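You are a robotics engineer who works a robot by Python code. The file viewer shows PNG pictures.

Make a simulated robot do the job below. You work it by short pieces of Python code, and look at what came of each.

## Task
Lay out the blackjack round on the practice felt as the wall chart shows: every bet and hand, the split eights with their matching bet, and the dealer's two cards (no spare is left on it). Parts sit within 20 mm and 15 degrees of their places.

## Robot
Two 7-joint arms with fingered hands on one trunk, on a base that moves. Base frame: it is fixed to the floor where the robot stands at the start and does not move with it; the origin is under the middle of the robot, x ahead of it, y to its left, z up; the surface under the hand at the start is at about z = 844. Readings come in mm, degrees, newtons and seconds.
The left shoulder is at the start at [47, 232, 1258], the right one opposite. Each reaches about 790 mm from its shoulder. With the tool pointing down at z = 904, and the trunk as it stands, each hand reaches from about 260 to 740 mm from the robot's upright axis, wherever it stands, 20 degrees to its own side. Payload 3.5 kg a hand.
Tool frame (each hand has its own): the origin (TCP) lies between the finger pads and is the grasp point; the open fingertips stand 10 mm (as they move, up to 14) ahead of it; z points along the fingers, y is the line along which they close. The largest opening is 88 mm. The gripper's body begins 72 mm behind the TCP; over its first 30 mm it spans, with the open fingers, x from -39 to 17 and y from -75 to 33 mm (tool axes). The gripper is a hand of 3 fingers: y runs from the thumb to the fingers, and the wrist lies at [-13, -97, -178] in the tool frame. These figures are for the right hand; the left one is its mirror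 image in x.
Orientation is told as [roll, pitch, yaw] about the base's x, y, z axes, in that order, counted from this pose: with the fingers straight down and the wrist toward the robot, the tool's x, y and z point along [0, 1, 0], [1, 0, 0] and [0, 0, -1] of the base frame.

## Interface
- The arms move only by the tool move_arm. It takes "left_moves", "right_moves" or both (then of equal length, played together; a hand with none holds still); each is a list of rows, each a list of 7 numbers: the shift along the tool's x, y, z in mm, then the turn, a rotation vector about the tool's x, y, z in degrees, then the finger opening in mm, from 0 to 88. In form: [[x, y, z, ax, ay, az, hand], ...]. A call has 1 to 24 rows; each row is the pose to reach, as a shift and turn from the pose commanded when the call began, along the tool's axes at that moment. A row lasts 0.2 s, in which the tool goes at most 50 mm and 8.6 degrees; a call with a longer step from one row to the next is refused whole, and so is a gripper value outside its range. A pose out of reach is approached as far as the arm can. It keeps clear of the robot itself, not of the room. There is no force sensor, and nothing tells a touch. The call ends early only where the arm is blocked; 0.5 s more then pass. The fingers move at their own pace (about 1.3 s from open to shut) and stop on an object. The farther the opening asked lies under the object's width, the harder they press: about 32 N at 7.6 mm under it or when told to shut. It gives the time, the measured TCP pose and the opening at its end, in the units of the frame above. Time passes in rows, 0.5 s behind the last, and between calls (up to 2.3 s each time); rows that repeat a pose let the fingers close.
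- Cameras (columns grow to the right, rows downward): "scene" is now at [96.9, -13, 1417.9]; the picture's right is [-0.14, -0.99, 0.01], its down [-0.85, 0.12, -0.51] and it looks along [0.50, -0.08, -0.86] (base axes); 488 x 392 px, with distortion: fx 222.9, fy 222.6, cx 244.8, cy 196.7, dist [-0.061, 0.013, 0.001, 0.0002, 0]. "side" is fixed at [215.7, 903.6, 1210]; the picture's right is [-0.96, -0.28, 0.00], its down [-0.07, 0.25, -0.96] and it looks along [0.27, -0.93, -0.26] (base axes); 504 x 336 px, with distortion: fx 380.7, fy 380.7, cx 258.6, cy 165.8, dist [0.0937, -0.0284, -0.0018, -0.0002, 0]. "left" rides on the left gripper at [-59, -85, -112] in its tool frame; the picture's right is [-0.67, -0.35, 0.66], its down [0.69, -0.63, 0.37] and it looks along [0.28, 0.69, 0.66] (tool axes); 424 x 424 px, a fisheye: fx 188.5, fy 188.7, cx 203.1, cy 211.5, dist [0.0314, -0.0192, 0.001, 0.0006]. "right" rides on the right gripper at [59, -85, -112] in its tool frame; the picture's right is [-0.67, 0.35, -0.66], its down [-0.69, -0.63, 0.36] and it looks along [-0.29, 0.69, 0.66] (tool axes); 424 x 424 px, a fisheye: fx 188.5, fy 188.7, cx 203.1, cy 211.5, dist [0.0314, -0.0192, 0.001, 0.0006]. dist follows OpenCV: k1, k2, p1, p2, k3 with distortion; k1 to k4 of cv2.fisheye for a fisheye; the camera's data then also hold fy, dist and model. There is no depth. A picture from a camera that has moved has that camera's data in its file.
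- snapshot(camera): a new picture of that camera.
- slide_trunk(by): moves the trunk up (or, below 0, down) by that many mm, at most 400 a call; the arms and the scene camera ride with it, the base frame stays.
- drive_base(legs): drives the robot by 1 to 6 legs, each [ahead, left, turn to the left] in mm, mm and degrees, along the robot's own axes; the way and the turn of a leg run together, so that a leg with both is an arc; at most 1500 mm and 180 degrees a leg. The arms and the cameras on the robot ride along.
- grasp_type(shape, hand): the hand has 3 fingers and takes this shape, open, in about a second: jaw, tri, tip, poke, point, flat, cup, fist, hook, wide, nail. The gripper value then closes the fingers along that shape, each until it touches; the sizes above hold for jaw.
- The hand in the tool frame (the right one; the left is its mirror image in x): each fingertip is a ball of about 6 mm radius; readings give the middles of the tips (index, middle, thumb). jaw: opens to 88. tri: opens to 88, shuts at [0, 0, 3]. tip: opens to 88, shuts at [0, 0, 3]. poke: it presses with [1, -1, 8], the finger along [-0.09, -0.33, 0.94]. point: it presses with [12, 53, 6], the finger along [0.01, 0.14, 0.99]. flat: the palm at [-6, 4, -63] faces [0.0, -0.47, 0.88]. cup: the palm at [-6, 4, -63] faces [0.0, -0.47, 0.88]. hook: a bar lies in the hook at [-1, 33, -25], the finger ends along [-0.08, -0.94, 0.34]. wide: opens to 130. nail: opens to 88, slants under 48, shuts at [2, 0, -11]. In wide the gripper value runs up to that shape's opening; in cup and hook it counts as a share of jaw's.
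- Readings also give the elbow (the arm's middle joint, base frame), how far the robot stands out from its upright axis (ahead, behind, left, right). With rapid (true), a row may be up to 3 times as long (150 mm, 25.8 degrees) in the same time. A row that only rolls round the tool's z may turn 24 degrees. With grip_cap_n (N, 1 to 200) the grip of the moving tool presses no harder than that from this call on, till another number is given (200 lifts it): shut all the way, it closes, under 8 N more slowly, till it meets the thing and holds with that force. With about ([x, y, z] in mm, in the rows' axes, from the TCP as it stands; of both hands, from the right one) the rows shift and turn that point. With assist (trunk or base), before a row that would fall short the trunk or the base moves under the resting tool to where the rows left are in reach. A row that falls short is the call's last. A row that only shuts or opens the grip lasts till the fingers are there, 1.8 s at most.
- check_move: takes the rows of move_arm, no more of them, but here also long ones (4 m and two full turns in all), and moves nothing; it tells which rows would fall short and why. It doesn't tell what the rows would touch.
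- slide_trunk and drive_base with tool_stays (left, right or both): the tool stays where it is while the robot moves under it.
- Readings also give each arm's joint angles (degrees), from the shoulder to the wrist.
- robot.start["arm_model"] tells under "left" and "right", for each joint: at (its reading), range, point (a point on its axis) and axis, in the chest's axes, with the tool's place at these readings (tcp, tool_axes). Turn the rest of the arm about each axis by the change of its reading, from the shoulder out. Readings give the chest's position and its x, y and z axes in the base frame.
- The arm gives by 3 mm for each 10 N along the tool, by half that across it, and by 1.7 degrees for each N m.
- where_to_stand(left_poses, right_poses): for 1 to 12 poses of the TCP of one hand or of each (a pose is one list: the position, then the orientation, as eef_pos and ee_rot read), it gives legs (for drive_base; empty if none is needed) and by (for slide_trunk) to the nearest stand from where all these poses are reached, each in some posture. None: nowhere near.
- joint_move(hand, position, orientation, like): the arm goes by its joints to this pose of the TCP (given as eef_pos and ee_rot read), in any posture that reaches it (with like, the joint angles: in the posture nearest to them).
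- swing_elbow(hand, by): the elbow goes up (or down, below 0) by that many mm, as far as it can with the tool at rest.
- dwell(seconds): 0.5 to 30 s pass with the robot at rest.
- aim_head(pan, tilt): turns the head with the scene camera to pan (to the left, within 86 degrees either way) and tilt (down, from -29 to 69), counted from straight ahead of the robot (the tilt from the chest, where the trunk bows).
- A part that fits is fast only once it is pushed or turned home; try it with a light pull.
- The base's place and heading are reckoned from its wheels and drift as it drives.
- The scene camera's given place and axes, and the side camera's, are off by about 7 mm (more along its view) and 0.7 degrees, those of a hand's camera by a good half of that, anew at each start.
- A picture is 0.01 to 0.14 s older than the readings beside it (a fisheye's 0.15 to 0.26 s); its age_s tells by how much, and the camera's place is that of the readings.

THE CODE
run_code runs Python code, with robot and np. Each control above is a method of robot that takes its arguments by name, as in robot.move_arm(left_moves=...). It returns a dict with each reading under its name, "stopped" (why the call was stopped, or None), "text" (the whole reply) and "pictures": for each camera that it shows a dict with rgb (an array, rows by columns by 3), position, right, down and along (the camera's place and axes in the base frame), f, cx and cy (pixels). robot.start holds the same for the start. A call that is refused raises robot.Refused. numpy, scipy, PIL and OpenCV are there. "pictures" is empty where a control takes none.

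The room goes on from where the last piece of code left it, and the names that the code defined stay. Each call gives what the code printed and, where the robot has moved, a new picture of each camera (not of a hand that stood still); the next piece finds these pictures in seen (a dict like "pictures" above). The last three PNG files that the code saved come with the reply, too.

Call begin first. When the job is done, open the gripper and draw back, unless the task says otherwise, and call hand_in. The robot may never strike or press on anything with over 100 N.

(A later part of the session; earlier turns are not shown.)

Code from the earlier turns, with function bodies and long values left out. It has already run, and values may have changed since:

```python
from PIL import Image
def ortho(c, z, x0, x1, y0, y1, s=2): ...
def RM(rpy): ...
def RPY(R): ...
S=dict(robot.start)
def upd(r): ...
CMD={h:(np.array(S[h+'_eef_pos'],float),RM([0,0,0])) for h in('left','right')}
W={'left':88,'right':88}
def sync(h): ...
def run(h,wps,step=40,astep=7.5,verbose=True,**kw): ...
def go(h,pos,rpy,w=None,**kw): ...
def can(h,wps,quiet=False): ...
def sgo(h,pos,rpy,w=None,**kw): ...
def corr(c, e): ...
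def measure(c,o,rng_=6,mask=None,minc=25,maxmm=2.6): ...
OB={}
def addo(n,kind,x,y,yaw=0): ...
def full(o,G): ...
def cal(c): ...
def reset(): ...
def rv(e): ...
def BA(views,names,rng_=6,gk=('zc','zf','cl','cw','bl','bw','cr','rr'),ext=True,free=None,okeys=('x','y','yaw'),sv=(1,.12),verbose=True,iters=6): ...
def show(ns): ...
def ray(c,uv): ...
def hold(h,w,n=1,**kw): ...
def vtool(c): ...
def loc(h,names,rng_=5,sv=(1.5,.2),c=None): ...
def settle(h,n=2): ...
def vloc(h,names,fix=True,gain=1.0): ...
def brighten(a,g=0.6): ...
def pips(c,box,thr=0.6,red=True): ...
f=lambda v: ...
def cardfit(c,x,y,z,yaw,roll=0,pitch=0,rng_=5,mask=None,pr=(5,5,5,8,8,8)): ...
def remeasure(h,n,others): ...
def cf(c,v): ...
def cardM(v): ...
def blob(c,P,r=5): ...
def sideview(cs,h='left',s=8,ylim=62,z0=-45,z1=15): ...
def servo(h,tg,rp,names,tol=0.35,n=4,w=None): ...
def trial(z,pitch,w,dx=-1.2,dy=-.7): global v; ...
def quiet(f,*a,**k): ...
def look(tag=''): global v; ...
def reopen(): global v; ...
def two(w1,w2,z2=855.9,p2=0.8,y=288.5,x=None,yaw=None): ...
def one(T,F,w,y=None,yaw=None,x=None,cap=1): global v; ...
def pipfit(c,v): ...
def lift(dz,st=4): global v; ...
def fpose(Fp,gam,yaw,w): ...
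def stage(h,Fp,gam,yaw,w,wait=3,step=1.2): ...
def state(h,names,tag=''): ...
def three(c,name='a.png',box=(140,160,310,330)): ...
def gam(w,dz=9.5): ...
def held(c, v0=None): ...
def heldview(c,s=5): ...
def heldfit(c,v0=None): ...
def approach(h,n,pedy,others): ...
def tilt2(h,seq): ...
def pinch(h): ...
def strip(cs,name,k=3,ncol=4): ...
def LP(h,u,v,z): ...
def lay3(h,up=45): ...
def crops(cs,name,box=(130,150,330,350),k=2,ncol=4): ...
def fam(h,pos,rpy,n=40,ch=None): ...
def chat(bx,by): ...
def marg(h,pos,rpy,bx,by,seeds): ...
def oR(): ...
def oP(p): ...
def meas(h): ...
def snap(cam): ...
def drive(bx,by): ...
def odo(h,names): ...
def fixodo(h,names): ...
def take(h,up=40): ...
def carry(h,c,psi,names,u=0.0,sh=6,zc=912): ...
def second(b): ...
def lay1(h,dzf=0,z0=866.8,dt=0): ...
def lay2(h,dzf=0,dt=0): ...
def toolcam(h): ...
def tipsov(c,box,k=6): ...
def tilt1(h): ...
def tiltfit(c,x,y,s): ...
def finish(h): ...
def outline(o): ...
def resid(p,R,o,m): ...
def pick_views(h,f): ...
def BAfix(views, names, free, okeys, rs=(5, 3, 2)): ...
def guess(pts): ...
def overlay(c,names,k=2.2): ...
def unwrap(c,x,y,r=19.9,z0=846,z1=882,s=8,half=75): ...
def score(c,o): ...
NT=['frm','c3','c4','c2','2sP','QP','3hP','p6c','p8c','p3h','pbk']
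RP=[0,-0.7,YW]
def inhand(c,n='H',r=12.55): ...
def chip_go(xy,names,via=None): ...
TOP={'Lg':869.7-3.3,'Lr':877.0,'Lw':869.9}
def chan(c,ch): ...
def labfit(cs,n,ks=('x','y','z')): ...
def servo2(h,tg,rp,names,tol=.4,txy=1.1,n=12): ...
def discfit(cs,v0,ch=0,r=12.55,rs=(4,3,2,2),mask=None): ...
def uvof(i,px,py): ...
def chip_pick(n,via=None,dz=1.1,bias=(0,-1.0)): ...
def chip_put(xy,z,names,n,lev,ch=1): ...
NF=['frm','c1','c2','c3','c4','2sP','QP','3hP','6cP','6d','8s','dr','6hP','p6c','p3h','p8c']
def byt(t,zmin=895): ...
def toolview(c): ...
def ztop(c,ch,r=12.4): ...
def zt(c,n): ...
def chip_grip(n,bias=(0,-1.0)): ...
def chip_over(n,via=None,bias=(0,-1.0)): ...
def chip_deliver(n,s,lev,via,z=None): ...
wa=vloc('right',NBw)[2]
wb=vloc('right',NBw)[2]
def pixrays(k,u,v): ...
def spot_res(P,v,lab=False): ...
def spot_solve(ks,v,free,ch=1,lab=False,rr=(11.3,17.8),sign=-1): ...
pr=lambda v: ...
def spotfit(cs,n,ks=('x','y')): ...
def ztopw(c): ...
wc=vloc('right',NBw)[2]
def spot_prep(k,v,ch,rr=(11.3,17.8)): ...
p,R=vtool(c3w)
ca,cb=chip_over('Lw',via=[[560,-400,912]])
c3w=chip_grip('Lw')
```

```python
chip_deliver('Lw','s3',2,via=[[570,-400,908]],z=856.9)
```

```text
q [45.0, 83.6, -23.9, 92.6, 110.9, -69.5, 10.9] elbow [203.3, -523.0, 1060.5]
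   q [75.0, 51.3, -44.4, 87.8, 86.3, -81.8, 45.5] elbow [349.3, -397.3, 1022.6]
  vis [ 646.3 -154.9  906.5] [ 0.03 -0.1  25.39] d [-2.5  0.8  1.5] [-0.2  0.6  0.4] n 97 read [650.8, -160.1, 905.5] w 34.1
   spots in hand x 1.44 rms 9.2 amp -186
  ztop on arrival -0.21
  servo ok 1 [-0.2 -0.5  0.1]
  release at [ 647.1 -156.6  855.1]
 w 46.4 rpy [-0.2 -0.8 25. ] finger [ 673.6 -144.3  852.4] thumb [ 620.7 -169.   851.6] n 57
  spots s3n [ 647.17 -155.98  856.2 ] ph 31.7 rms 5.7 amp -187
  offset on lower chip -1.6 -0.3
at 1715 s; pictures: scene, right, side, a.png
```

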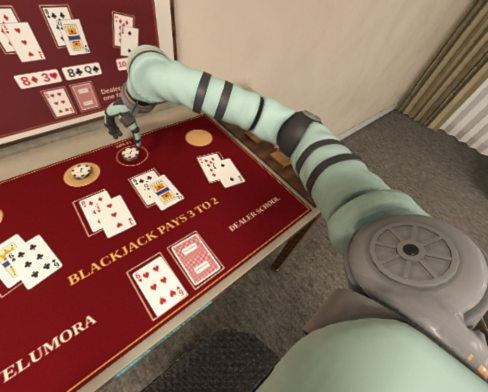

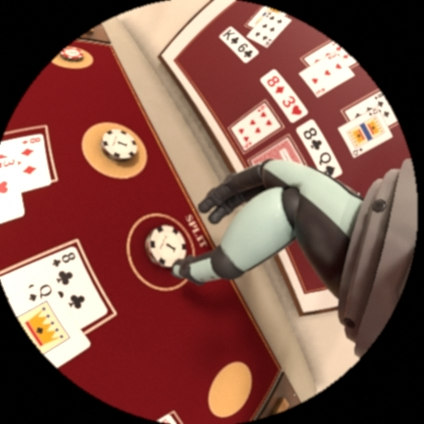

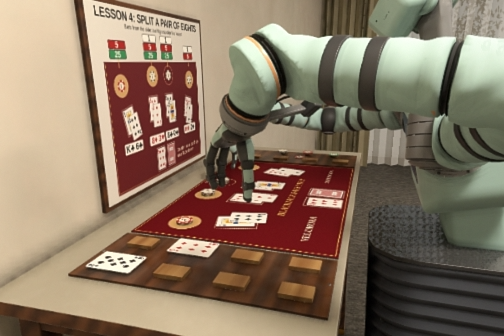

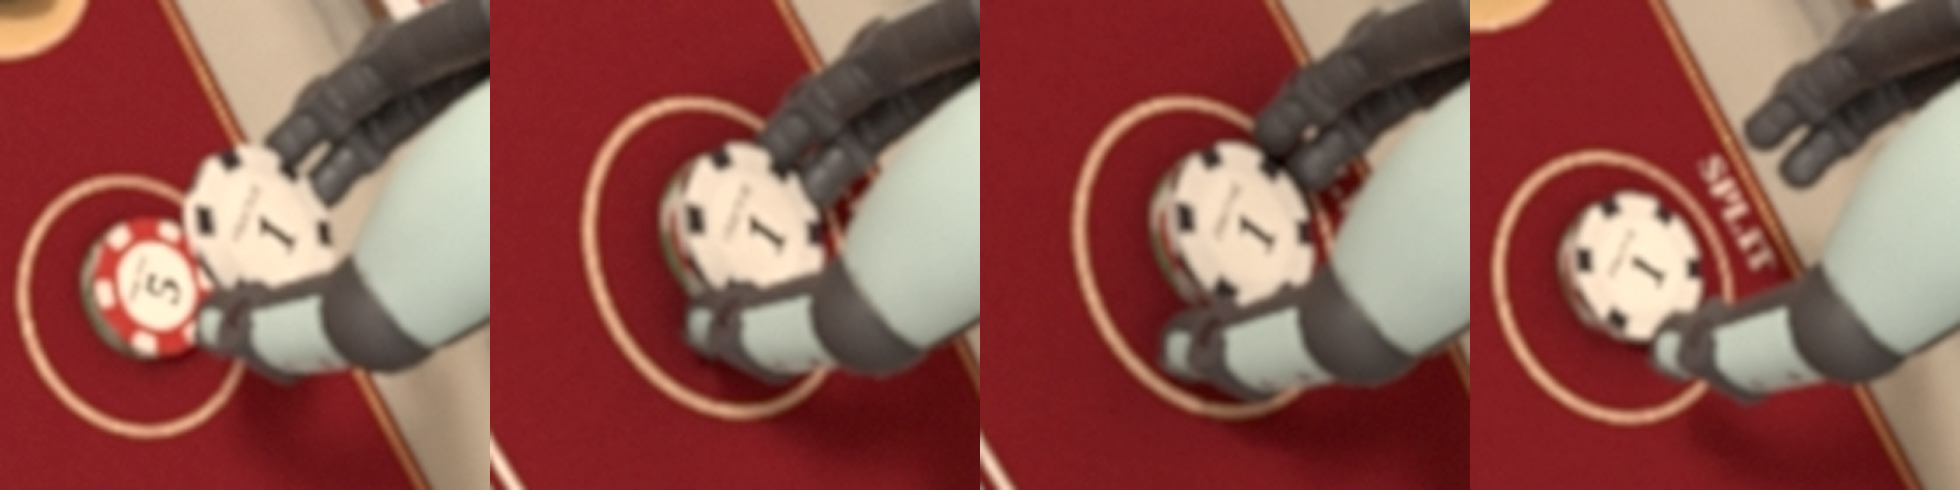

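```python
OB['Lf']=dict(kind='lab',x=465.,y=-515.,z=851.3,r=12.55,yaw=0,ch=1)
im=ortho(cal(wa),851.3,400,600,-610,-430,s=4); Image.fromarray(im).save('a.png')
print({k:OB[k] for k in ['p6c','p8c','p3h','pbk']})
p,R=CMD['right']; go('right',[p[0],p[1],915],RP,48,step=10,verbose=False)
for q in [[540,-400,925],[470,-512,925]]: assert sgo('right',q,RP,48,step=30,verbose=False) is not None
NBf=NT+['Lg']
vloc('right',NBf); print(S['right_fingertips'])
upd(robot.grasp_type(shape='nail',hand='right')); sync('right'); W['right']=88
def tips():
    p,R=meas('right'); return np.round((np.array(S['right_fingertips'])-p)@R,1).tolist()
cs=[]
for w in (88,60,50,46,42,38,34):
    hold('right',w,3); print(w,S['right_width'],S['right_fingertips'],tips()); cs.append(snap('right'))
hold('right',50,3)
crops(cs,'b.png',(120,150,300,330),k=2.5,ncol=4)
```

```text
{'p6c': {'kind': 'rect', 'x': 537, 'y': -482.6, 'yaw': 0, 'l': 56, 'w': 34.5, 'z': 857}, 'p8c': {'kind': 'rect', 'x': 425.5, 'y': -482.6, 'yaw': 0, 'l': 56, 'w': 34.5, 'z': 857}, 'p3h': {'kind': 'rect', 'x': 648.4, 'y': -482.6, 'yaw': 0, 'l': 56, 'w': 34.5, 'z': 857}, 'pbk': {'kind': 'rect', 'x': 314.2, 'y': -482.6, 'yaw': 0, 'l': 56, 'w': 34.5, 'z': 857}}
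   q [39.2, 91.5, -21.6, 99.4, 113.8, -63.5, 11.3] elbow [177.4, -529.8, 1086.0]
   q [-10.8, 96.4, 20.3, 90.8, 132.8, -61.9, -15.3] elbow [99.8, -543.2, 1111.8]
  vis [ 473.7 -509.1  920.9] [-0.01 -1.08 24.94] d [ 3.7  2.9 -4.1] [ 0.2 -0.4 -0.1] n 136 read [475.0, -514.8, 921.3] w 46.5
[[7.3, 30.1, 3.1], [-6.5, 28.8, 3.1], [-0.1, -31.0, 2.9]]
88 77.9 [[0.0, 48.6, 3.0], [-7.0, -3.2, -39.9], [0.2, -49.6, 1.3]] [[703.8, -215.2, 915.4], [659.7, -244.2, 957.6], [614.7, -256.4, 916.1]]
60 60.2 [[-0.2, 35.9, -2.7], [-7.0, -3.2, -39.9], [0.1, -37.3, -5.0]] [[692.4, -220.8, 921.0], [659.7, -244.2, 957.6], [625.8, -251.4, 922.5]]
50 49.7 [[-0.1, 30.1, -9.2], [-7.1, -2.5, -39.4], [0.4, -30.8, -10.5]] [[687.1, -223.3, 927.3], [660.4, -244.0, 957.1], [631.6, -248.5, 928.0]]
46 49.3 [[0.1, 27.7, -10.3], [-6.8, -2.6, -43.2], [0.7, -29.0, -10.2]] [[684.8, -224.1, 928.5], [660.2, -243.8, 961.0], [633.1, -247.5, 927.8]]
42 41.8 [[-0.6, 27.1, -9.8], [-6.9, -2.7, -39.0], [0.4, -27.4, -11.0]] [[684.5, -225.0, 927.9], [660.1, -243.9, 956.7], [634.7, -247.1, 928.5]]
38 38.8 [[1.5, 25.9, -10.2], [-6.7, -3.3, -40.6], [-0.5, -24.8, -10.5]] [[682.6, -223.6, 928.4], [659.5, -244.0, 958.4], [637.4, -246.8, 928.1]]
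34 33.6 [[1.2, 23.4, -10.7], [-7.5, -3.0, -40.0], [1.3, -24.6, -11.0]] [[680.4, -225.0, 928.8], [660.1, -244.6, 957.6], [636.8, -245.1, 928.6]]
at 1731 s; pictures: scene, right, side, a.png, b.png
```

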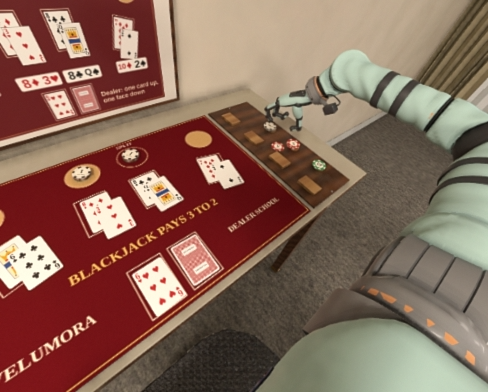

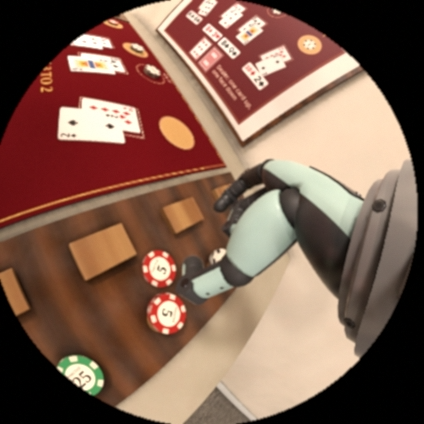

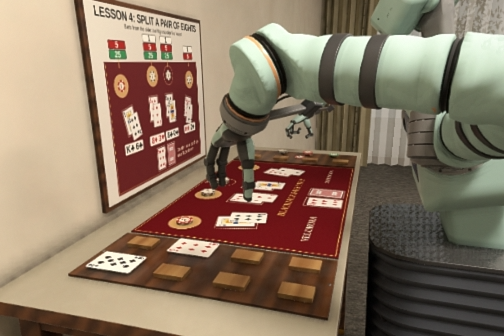

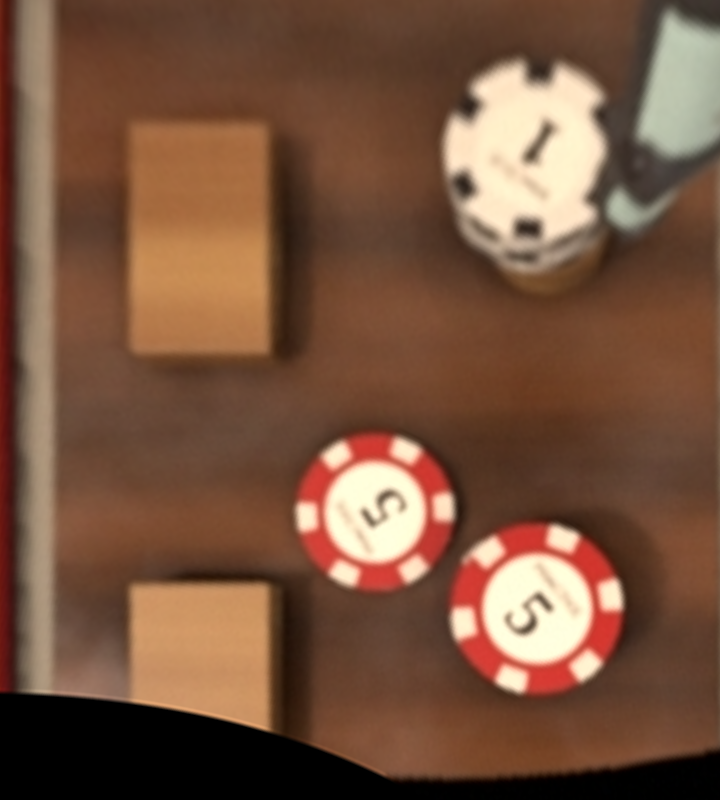

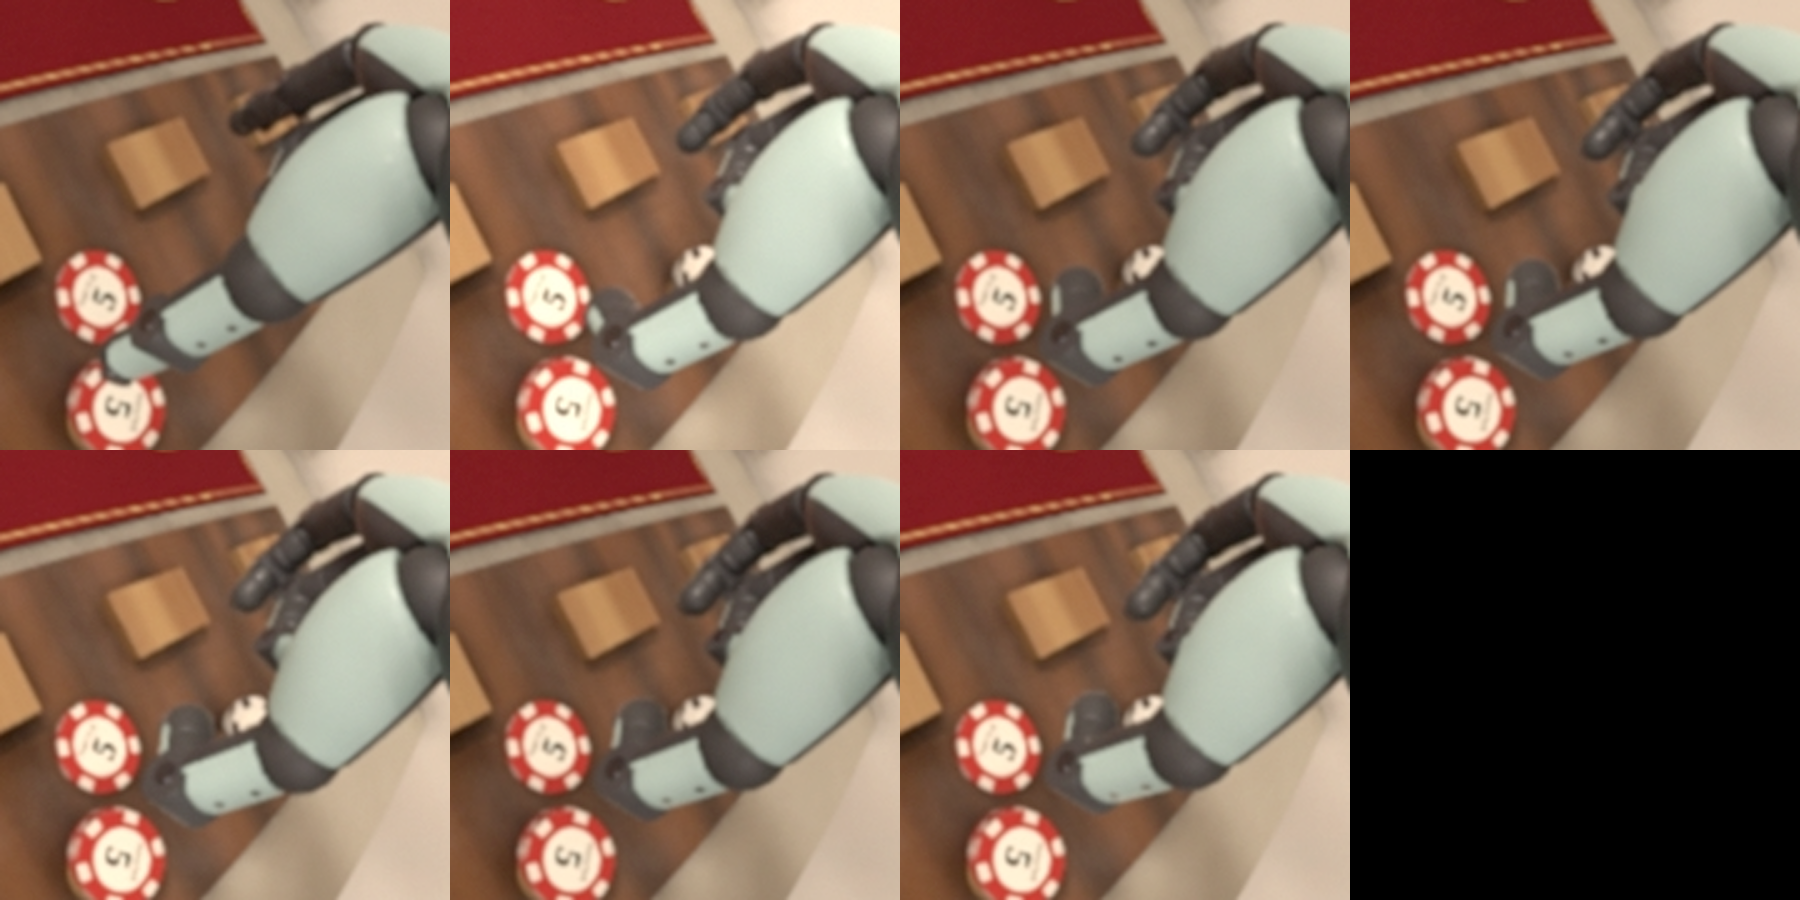

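```python
OB['Lf'].update(x=472.,y=-524.); OB['Lf'].update(labfit([wa,wb,wc],'Lf',('x','y'))); labfit([wa,wb,wc],'Lf'); o=OB['Lf']
RN=[0,0,2]
print(can('right',[([o['x'],o['y'],900],RM(RN)),([o['x'],o['y'],840],RM(RN))]))
assert sgo('right',[o['x'],o['y'],895],RN,49,step=10,verbose=False) is not None
vloc('right',NBf); go('right',[o['x'],o['y'],875],RN,49,step=8,verbose=False); na=vloc('right',NBf)[2]
go('right',[o['x'],o['y'],858],RN,49,step=6,verbose=False); nb=vloc('right',NBf)[2]
print(S['right_fingertips'],S['right_joint angles']); labfit([na,nb],'Lf',('x','y')); labfit([na,nb],'Lf')
crops([na,nb],'a.png',(110,150,290,330),k=4,ncol=2)
```

```text
label Lf [ 471.94 -523.81  851.3 ] n 96 med 0.1
  label Lf [ 472.02 -523.73  850.89] n 96 med 0.12
True
   q [-24.2, 98.0, 26.9, 97.8, 109.3, -49.4, 16.3] elbow [87.4, -542.8, 1119.2]
  vis [ 470.7 -523.8  894.8] [ 0.06 -0.06  2.12] d [-1.3  0.  -0.2] [ 0.1 -0.1  0.1] n 179 read [472.1, -531.1, 894.9] w 49.7
  vis [ 471.7 -524.   875.2] [ 0.16 -0.05  2.19] d [-0.2 -0.2  0.2] [ 0.2 -0.   0.2] n 167 read [473.1, -531.0, 875.5] w 49.7
  vis [ 472.7 -524.4  858.8] [-0.27  0.44  1.75] d [ 0.7 -0.6  0.8] [-0.3  0.4 -0.3] n 154 read [473.7, -532.2, 858.4] w 49.7
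[[-0.2, 30.3, -10.1], [-7.1, -3.2, -40.1], [0.2, -30.9, -11.6]] [-19.7, 102.5, 12.8, 97.2, 107.7, -37.8, 14.2]
  label Lf [ 471.82 -523.97  851.3 ] n 51 med 0.24
  label Lf [ 471.56 -523.85  851.65] n 51 med 0.24
at 1735 s; pictures: scene, right, side, a.png
```

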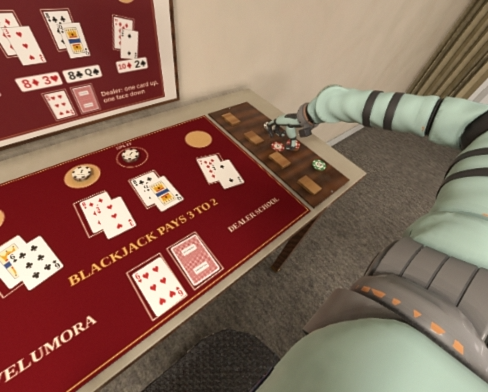

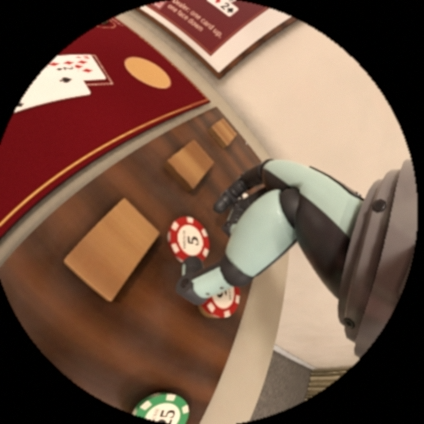

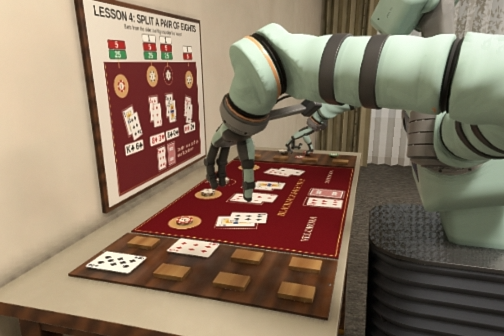

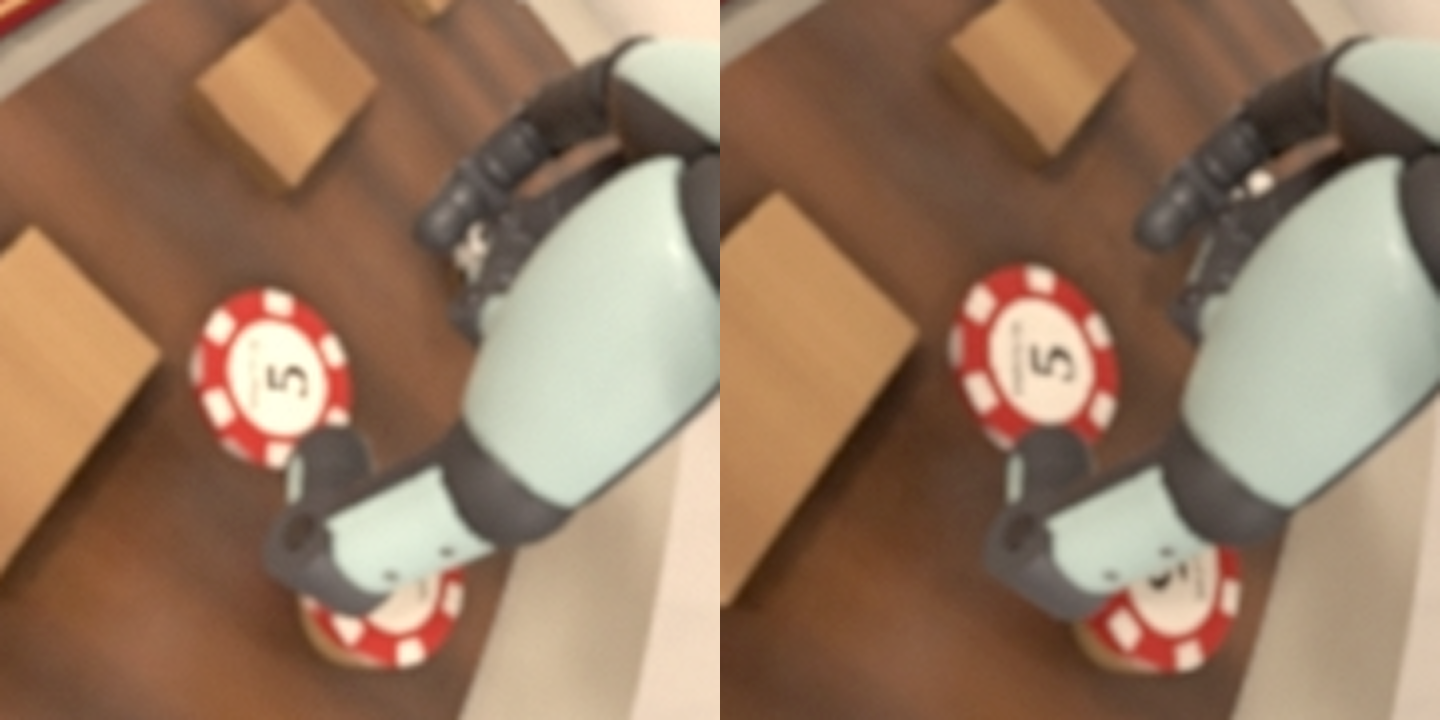

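```python
k=toolview(nb)
for nm,(u,v) in dict(knuckle=(295/4+110,550/4+150),kn_out=(265/4+110,555/4+150),kn2=(340/4+110,615/4+150),tip=(335/4+110,455/4+150),tipend=(340/4+110,425/4+150),idx=(440/4+110,228/4+150)).items():
    d=pixrays(k,np.array(u),np.array(v)); P=k['position']+d*(-k['position'][0]/d[0]); print(nm,np.round([P[0],-P[1],-P[2]],1))
o=OB['Lf']; xy=np.array([471.9,-523.9])
servo2('right',[xy[0],xy[1],850],RN,NBf,tol=.7,txy=.8,n=8)
cs=[]
for z in (848,846,845,844,843):
    go('right',[xy[0],xy[1],z],RN,49,step=2,verbose=False); p,R,c=quiet(vloc,'right',NBf,fix=False); cs.append(c)
    print(z,np.round(p,1),np.round(RPY(R),1),S['right_eef_pos'],S['right_fingertips'],S['right_width'])
crops(cs,'a.png',(130,170,270,310),k=2.8,ncol=5)
```

```text
knuckle [  0.  -46.6 -14.8]
kn_out [  0.  -47.   -7.3]
kn2 [  0.  -57.4 -31.4]
tip [  0.  -29.  -13.5]
tipend [  0.  -22.2 -10.7]
idx [ -0.   28.4 -13.5]
  servo ok 1 [ 0.2  0.2 -0.1]
848 [ 471.6 -523.5  847.7] [-0.  0.  2.] [472.6, -530.0, 846.6] [[-0.2, 30.3, -10.1], [-7.1, -3.2, -40.1], [0.2, -30.9, -11.6]] 49.7
846 [ 471.9 -523.8  845.6] [-0. -0.  2.] [474.5, -531.5, 844.5] [[-0.2, 30.3, -10.1], [-7.1, -3.2, -40.1], [0.2, -30.9, -11.6]] 49.7
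845 [ 471.4 -523.6  844.7] [-0.1  0.   2. ] [473.5, -530.8, 843.4] [[-0.2, 30.3, -10.1], [-7.1, -3.2, -40.1], [0.2, -30.9, -11.6]] 49.7
844 [ 471.1 -523.3  843.7] [-0. -0.  2.] [472.2, -531.8, 842.3] [[-0.2, 30.9, -11.3], [-7.1, -3.2, -40.1], [0.2, -30.9, -11.6]] 49.0
843 [ 472.  -523.8  843.6] [-0.  -0.1  2. ] [473.8, -530.4, 843.2] [[-0.4, 30.2, -9.9], [-7.1, -3.2, -40.1], [0.2, -30.9, -11.6]] 49.6
at 1742 s; pictures: scene, right, side, a.png
```

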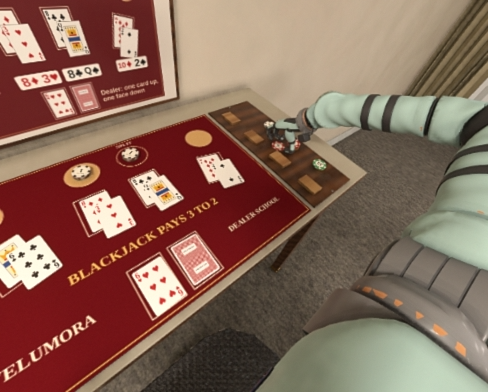

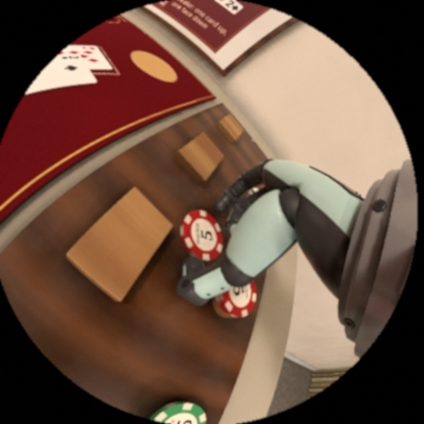

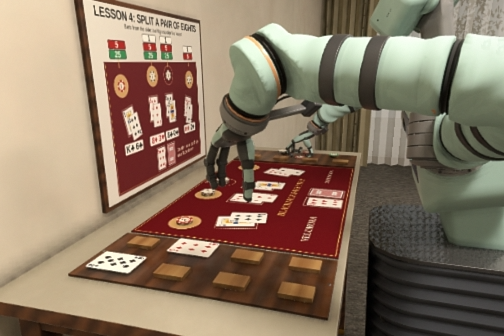

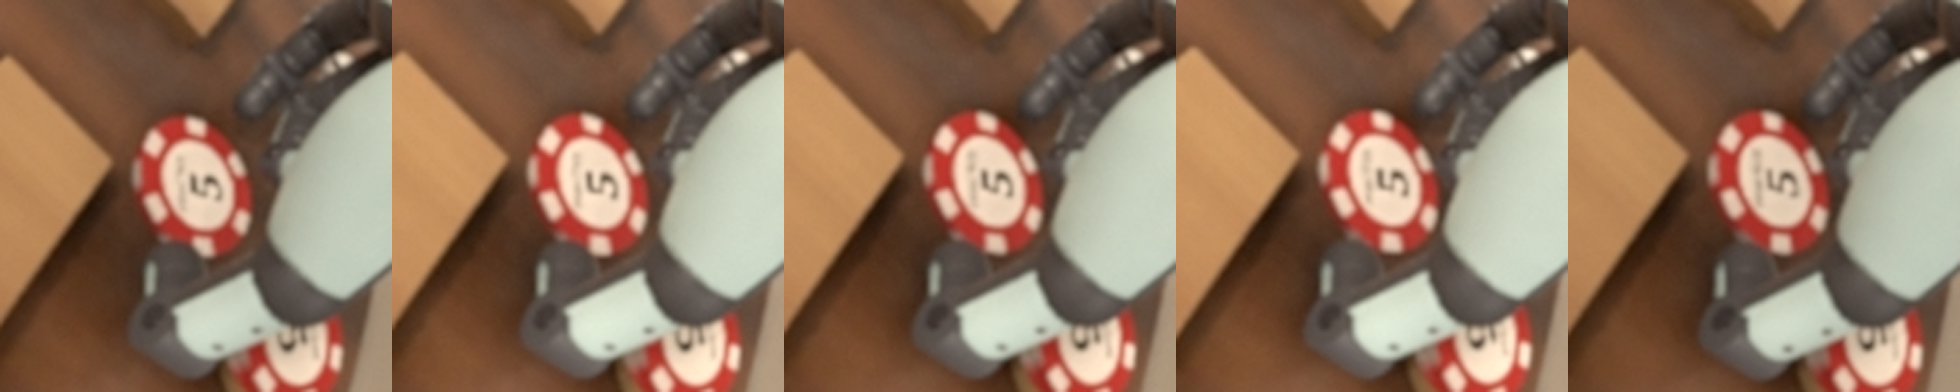

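```python
cs=[]
for z in (842,841,840):
    go('right',[xy[0],xy[1],z],RN,49,step=2,verbose=False); p,R,c=quiet(vloc,'right',NBf,fix=False); cs.append(c)
    print(z,np.round(p,1),np.round(RPY(R),1),S['right_eef_pos'],S['right_fingertips'],S['right_width'])
labfit(cs[-1:],'Lf',('x','y'))
crops(cs,'a.png',(130,170,270,310),k=4,ncol=3)
```

```text
842 [ 471.7 -523.4  843.3] [-0.1  0.1  2. ] [473.7, -530.0, 843.0] [[-0.4, 29.4, -9.9], [-7.1, -3.2, -40.1], [0.2, -30.9, -11.6]] 48.9
841 [ 471.6 -523.7  843.4] [-0.1  0.   2. ] [473.5, -530.4, 843.2] [[1.2, 30.4, -10.0], [-7.1, -3.2, -40.1], [0.2, -30.9, -11.6]] 49.3
840 [ 471.9 -523.6  843.6] [-0.1 -0.1  2. ] [473.6, -529.9, 843.2] [[0.1, 30.1, -10.3], [-7.1, -3.2, -40.1], [0.2, -30.9, -11.6]] 49.1
  label Lf [ 472.06 -524.25  851.3 ] n 19 med 0.18
at 1746 s; pictures: scene, side, a.png
```

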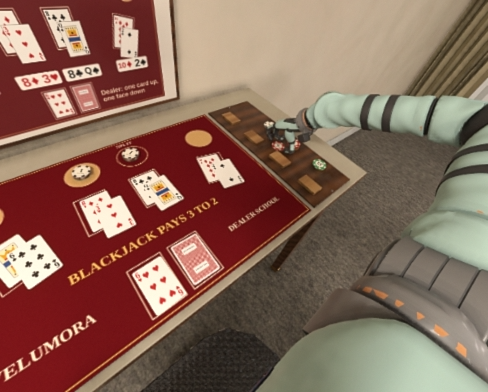

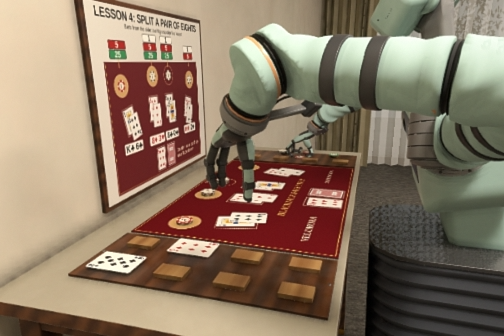

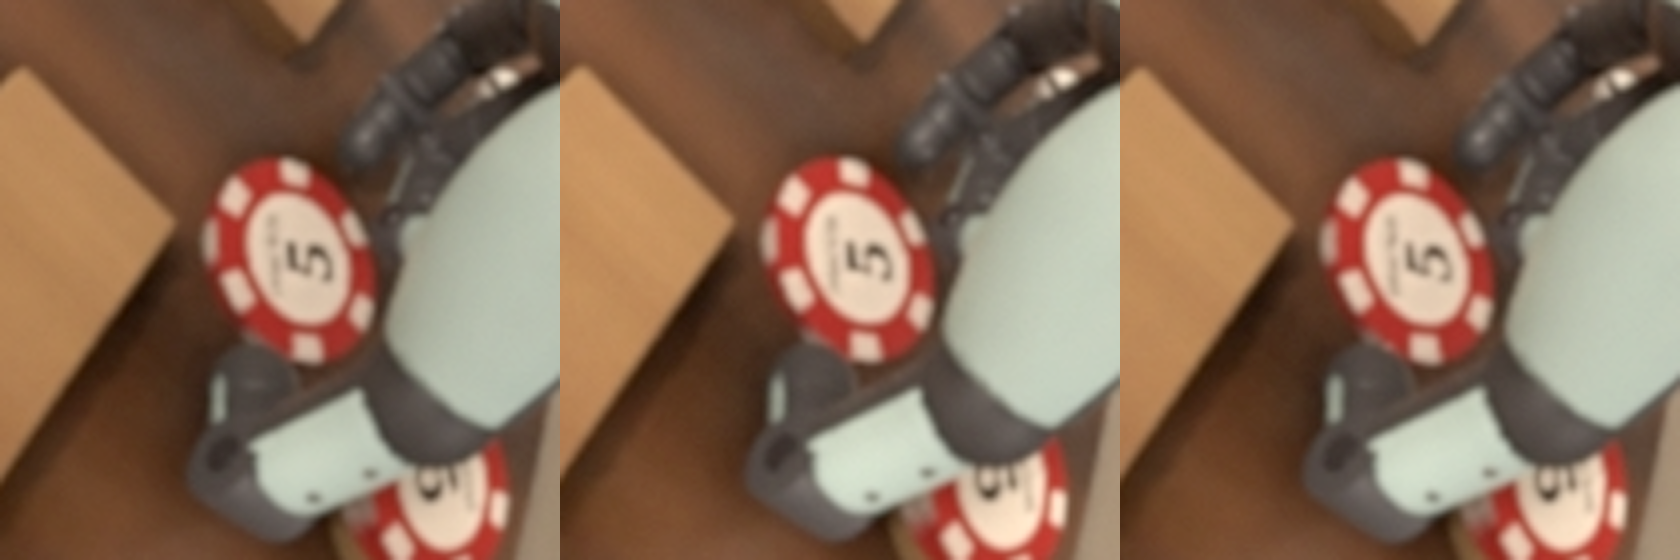

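```python
go('right',[xy[0],xy[1]-0.3,842.3],RN,49,step=2,verbose=False); p,R,n0=quiet(vloc,'right',NBf,fix=False); print(np.round(p,1),S['right_fingertips'])
hold('right',0,3,grip_cap_n=5); p,R,n1=quiet(vloc,'right',NBf,fix=False); print(np.round(p,1),np.round(RPY(R),1),S['right_fingertips'],S['right_width'],S['time_s'])
crops([n0,n1],'a.png',(130,170,270,310),k=5,ncol=2)
```

```text
[ 470.9 -524.   843.8] [[0.1, 29.3, -10.5], [-7.1, -3.2, -40.1], [2.0, -31.2, -11.2]]
[ 470.9 -524.5  843.2] [-0.1 -0.   2. ] [[1.1, 22.0, -10.8], [-8.2, -1.8, -46.6], [0.5, -23.8, -10.4]] 33.0 1749.2
at 1749 s; pictures: scene, right, side, a.png
```

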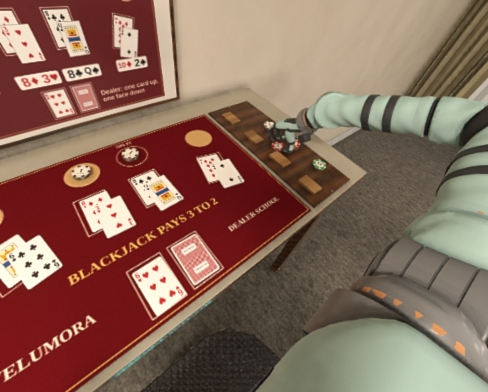

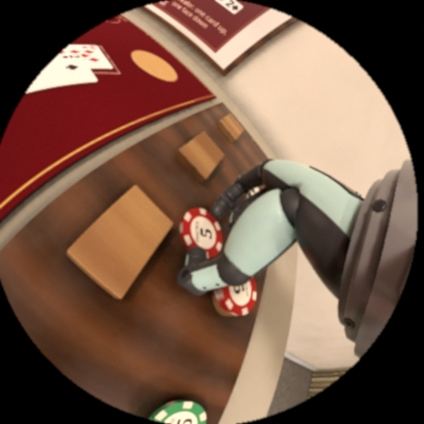

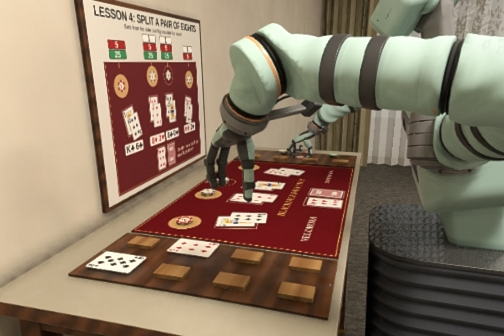

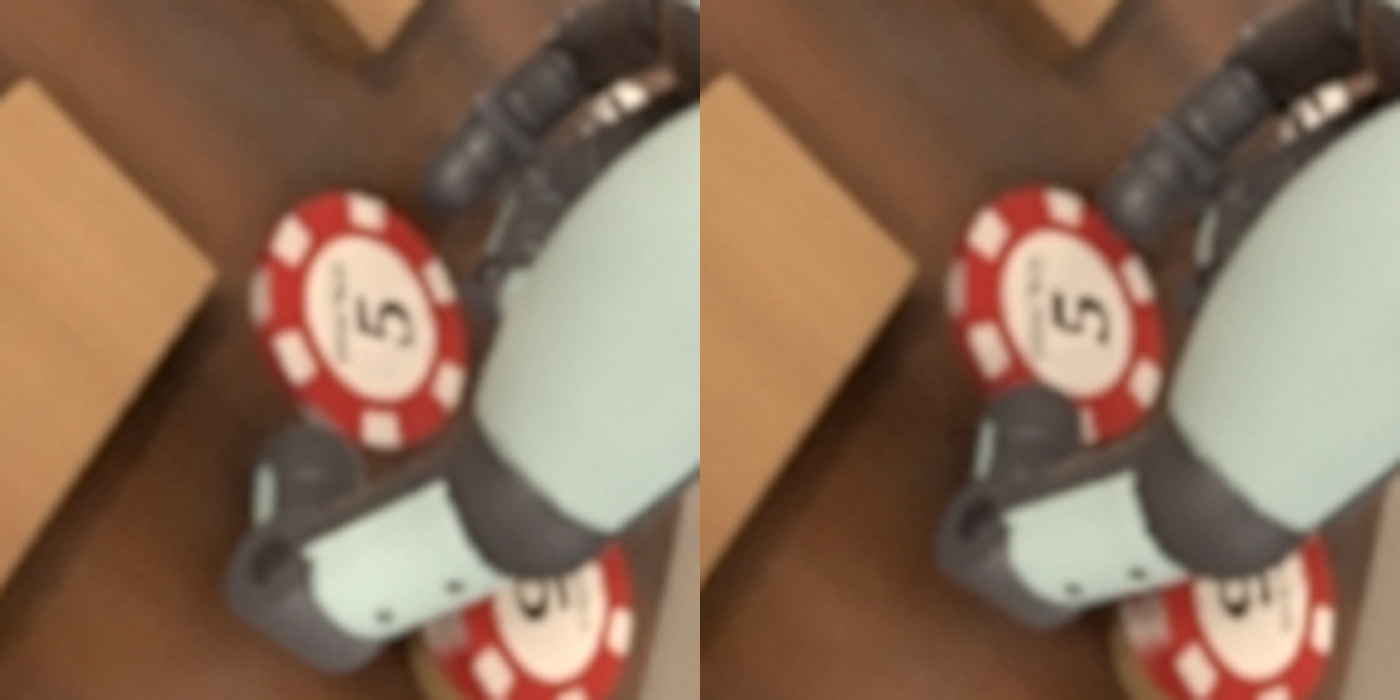

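```python
p,R=CMD['right']; run('right',[(p+[0,0,8],R,0,1)],verbose=False); p,R,n2=quiet(vloc,'right',NBf,fix=False); print(np.round(p,1),np.round(RPY(R),1),S['right_fingertips'],S['right_width'],S['time_s'])
crops([n1,n2],'a.png',(130,170,270,310),k=5,ncol=2)
```

```text
[ 470.7 -524.2  849.7] [ 0. -0.  2.] [[1.1, 22.4, -10.3], [-7.3, -2.5, -45.8], [1.0, -24.4, -12.3]] 32.8 1751.5
at 1752 s; pictures: scene, right, side, a.png
```

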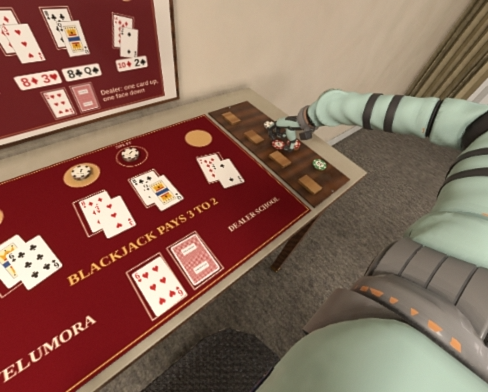

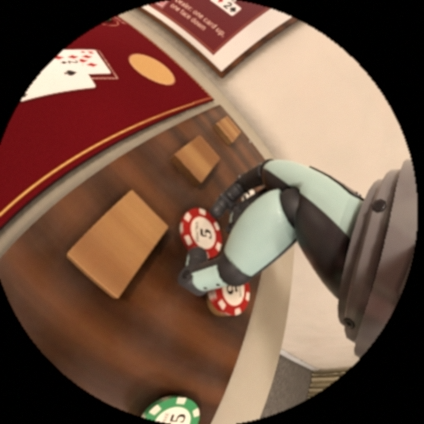

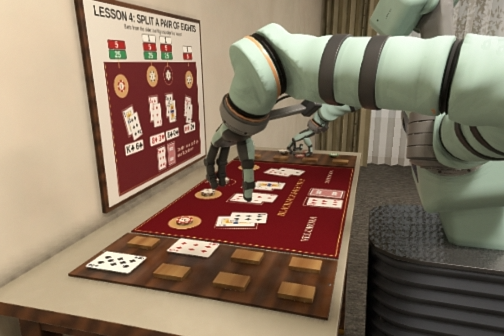

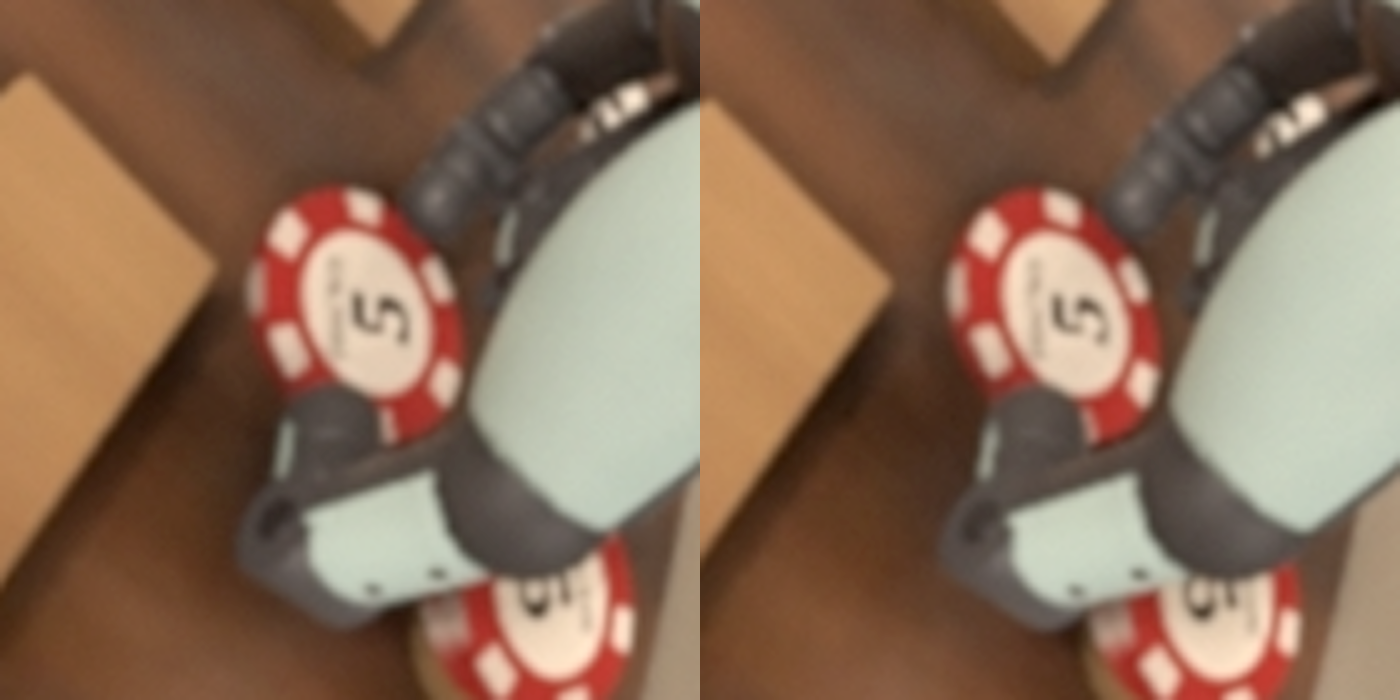

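```python
RN2=[0,0,12]
wp=[([471,-524,868],RM(RN)),([490,-470,870],RM(RN)),([560,-410,868],RM([0,0,8])),([621,-345,860],RM(RN2)),([621,-345,841],RM(RN2))]
ok=can('right',wp); print(ok)
assert ok
p,R=CMD['right']; run('right',[(np.array([p[0],p[1],868.]),R,0,3)],verbose=False)
c=snap('right'); print(S['right_width']); assert S['right_width']>31
run('right',[(np.array(a,float),b,0) for a,b in wp[1:4]],step=16,astep=3)
p,R,n3=vloc('right',NF); print(S['right_fingertips'],S['right_width'],S['right_joint angles'])
crops([c,n3],'a.png',(130,170,270,310),k=5,ncol=2)
```

```text
True
32.8
right at [622.1, -351.6, 861.2] [0.0, -0.3, 12.3] w 32.8 err [0.9 0.  1.2] t 1756.7
  vis [ 618.3 -346.6  861.2] [ 0.05 -0.6  12.65] d [-2.7 -1.6  1.2] [ 0.2 -0.6  0.7] n 95 read [622.1, -351.7, 861.2] w 31.9
[[2.4, 20.7, -10.6], [-7.7, -3.2, -44.6], [1.0, -24.6, -11.2]] 31.9 [-58.4, 146.8, 42.4, 80.9, 129.5, -20.5, 10.2]
at 1757 s; pictures: scene, right, side, a.png
```

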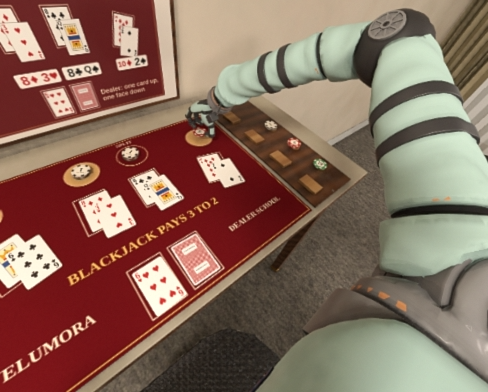

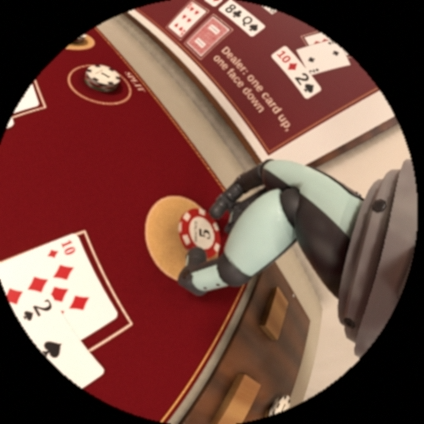

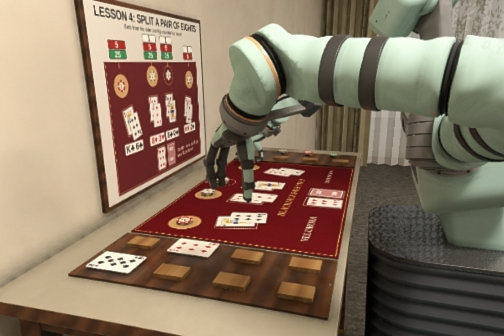

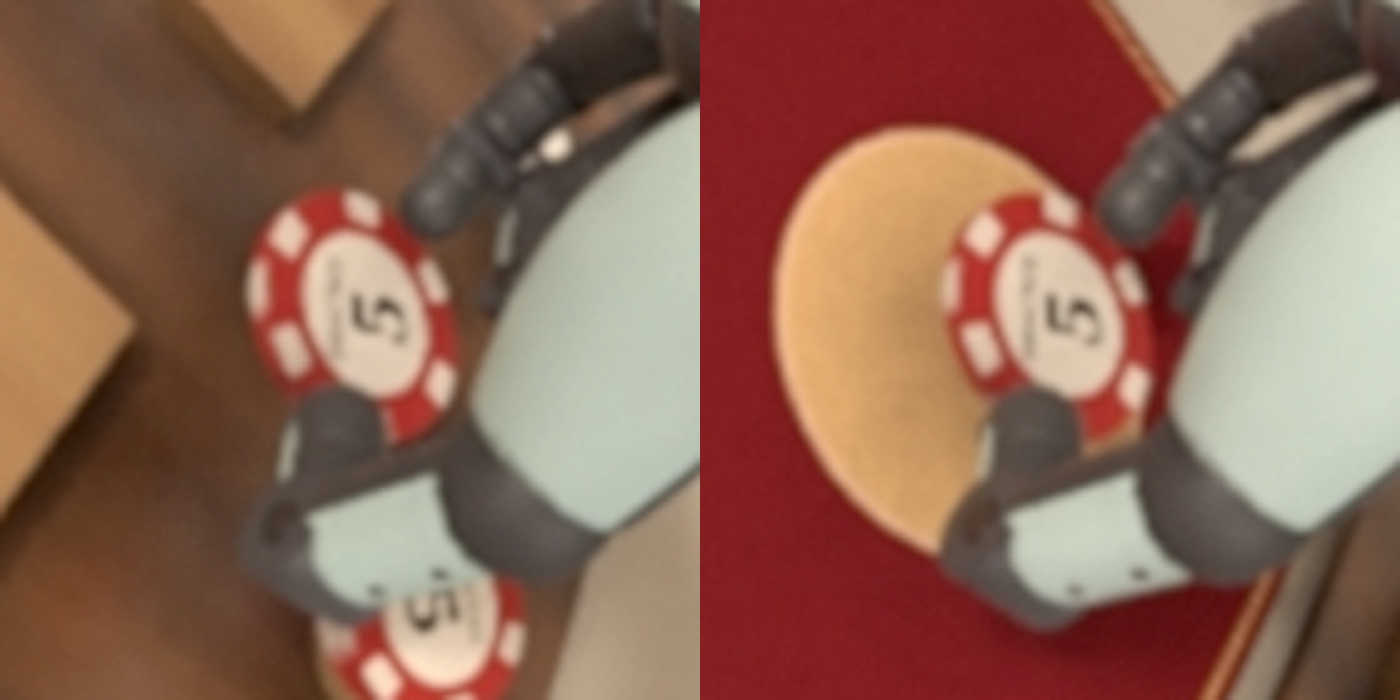

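```python
go('right',[621.5,-345.5,843.2],RN2,0,step=6,verbose=False); p,R,n4=quiet(vloc,'right',NF,fix=False); print(np.round(p,1),S['right_width'])
hold('right',40,2); hold('right',48,2); p,R,n5=quiet(vloc,'right',NF,fix=False)
p,R=CMD['right']; run('right',[(p+[0,0,8],R,48,2),(p+[0,0,45],R,48,6)],verbose=False); p,R,n6=vloc('right',NF)
OB['s4']=dict(kind='lab',x=622.,y=-344.5,z=849.6,r=12.55,yaw=0,ch=1); q=labfit([n6],'s4',('x','y')); OB['s4']=q; print(q)
crops([n4,n5,n6],'a.png',(120,170,260,310),k=4,ncol=3); print(S['right_joint angles'],S['right_elbow'])
```

```text
[ 620.  -345.4  843.9] 31.6
  vis [ 621.1 -345.2  887. ] [ 0.07  0.15 11.74] d [-0.4  0.3 -1.2] [ 0.   0.2 -0.3] n 122 read [624.9, -349.9, 886.1] w 48.7
  label s4 [ 619.79 -343.45  849.6 ] n 29 med 0.18
{'kind': 'lab', 'x': 619.7901456570086, 'y': -343.4548041129235, 'z': 849.6, 'r': 12.55, 'yaw': 0, 'ch': 1}
[-60.3, 143.7, 51.8, 80.1, 122.4, -30.1, 19.0] [272.4, -434.0, 1186.3]
at 1766 s; pictures: scene, right, side, a.png
```

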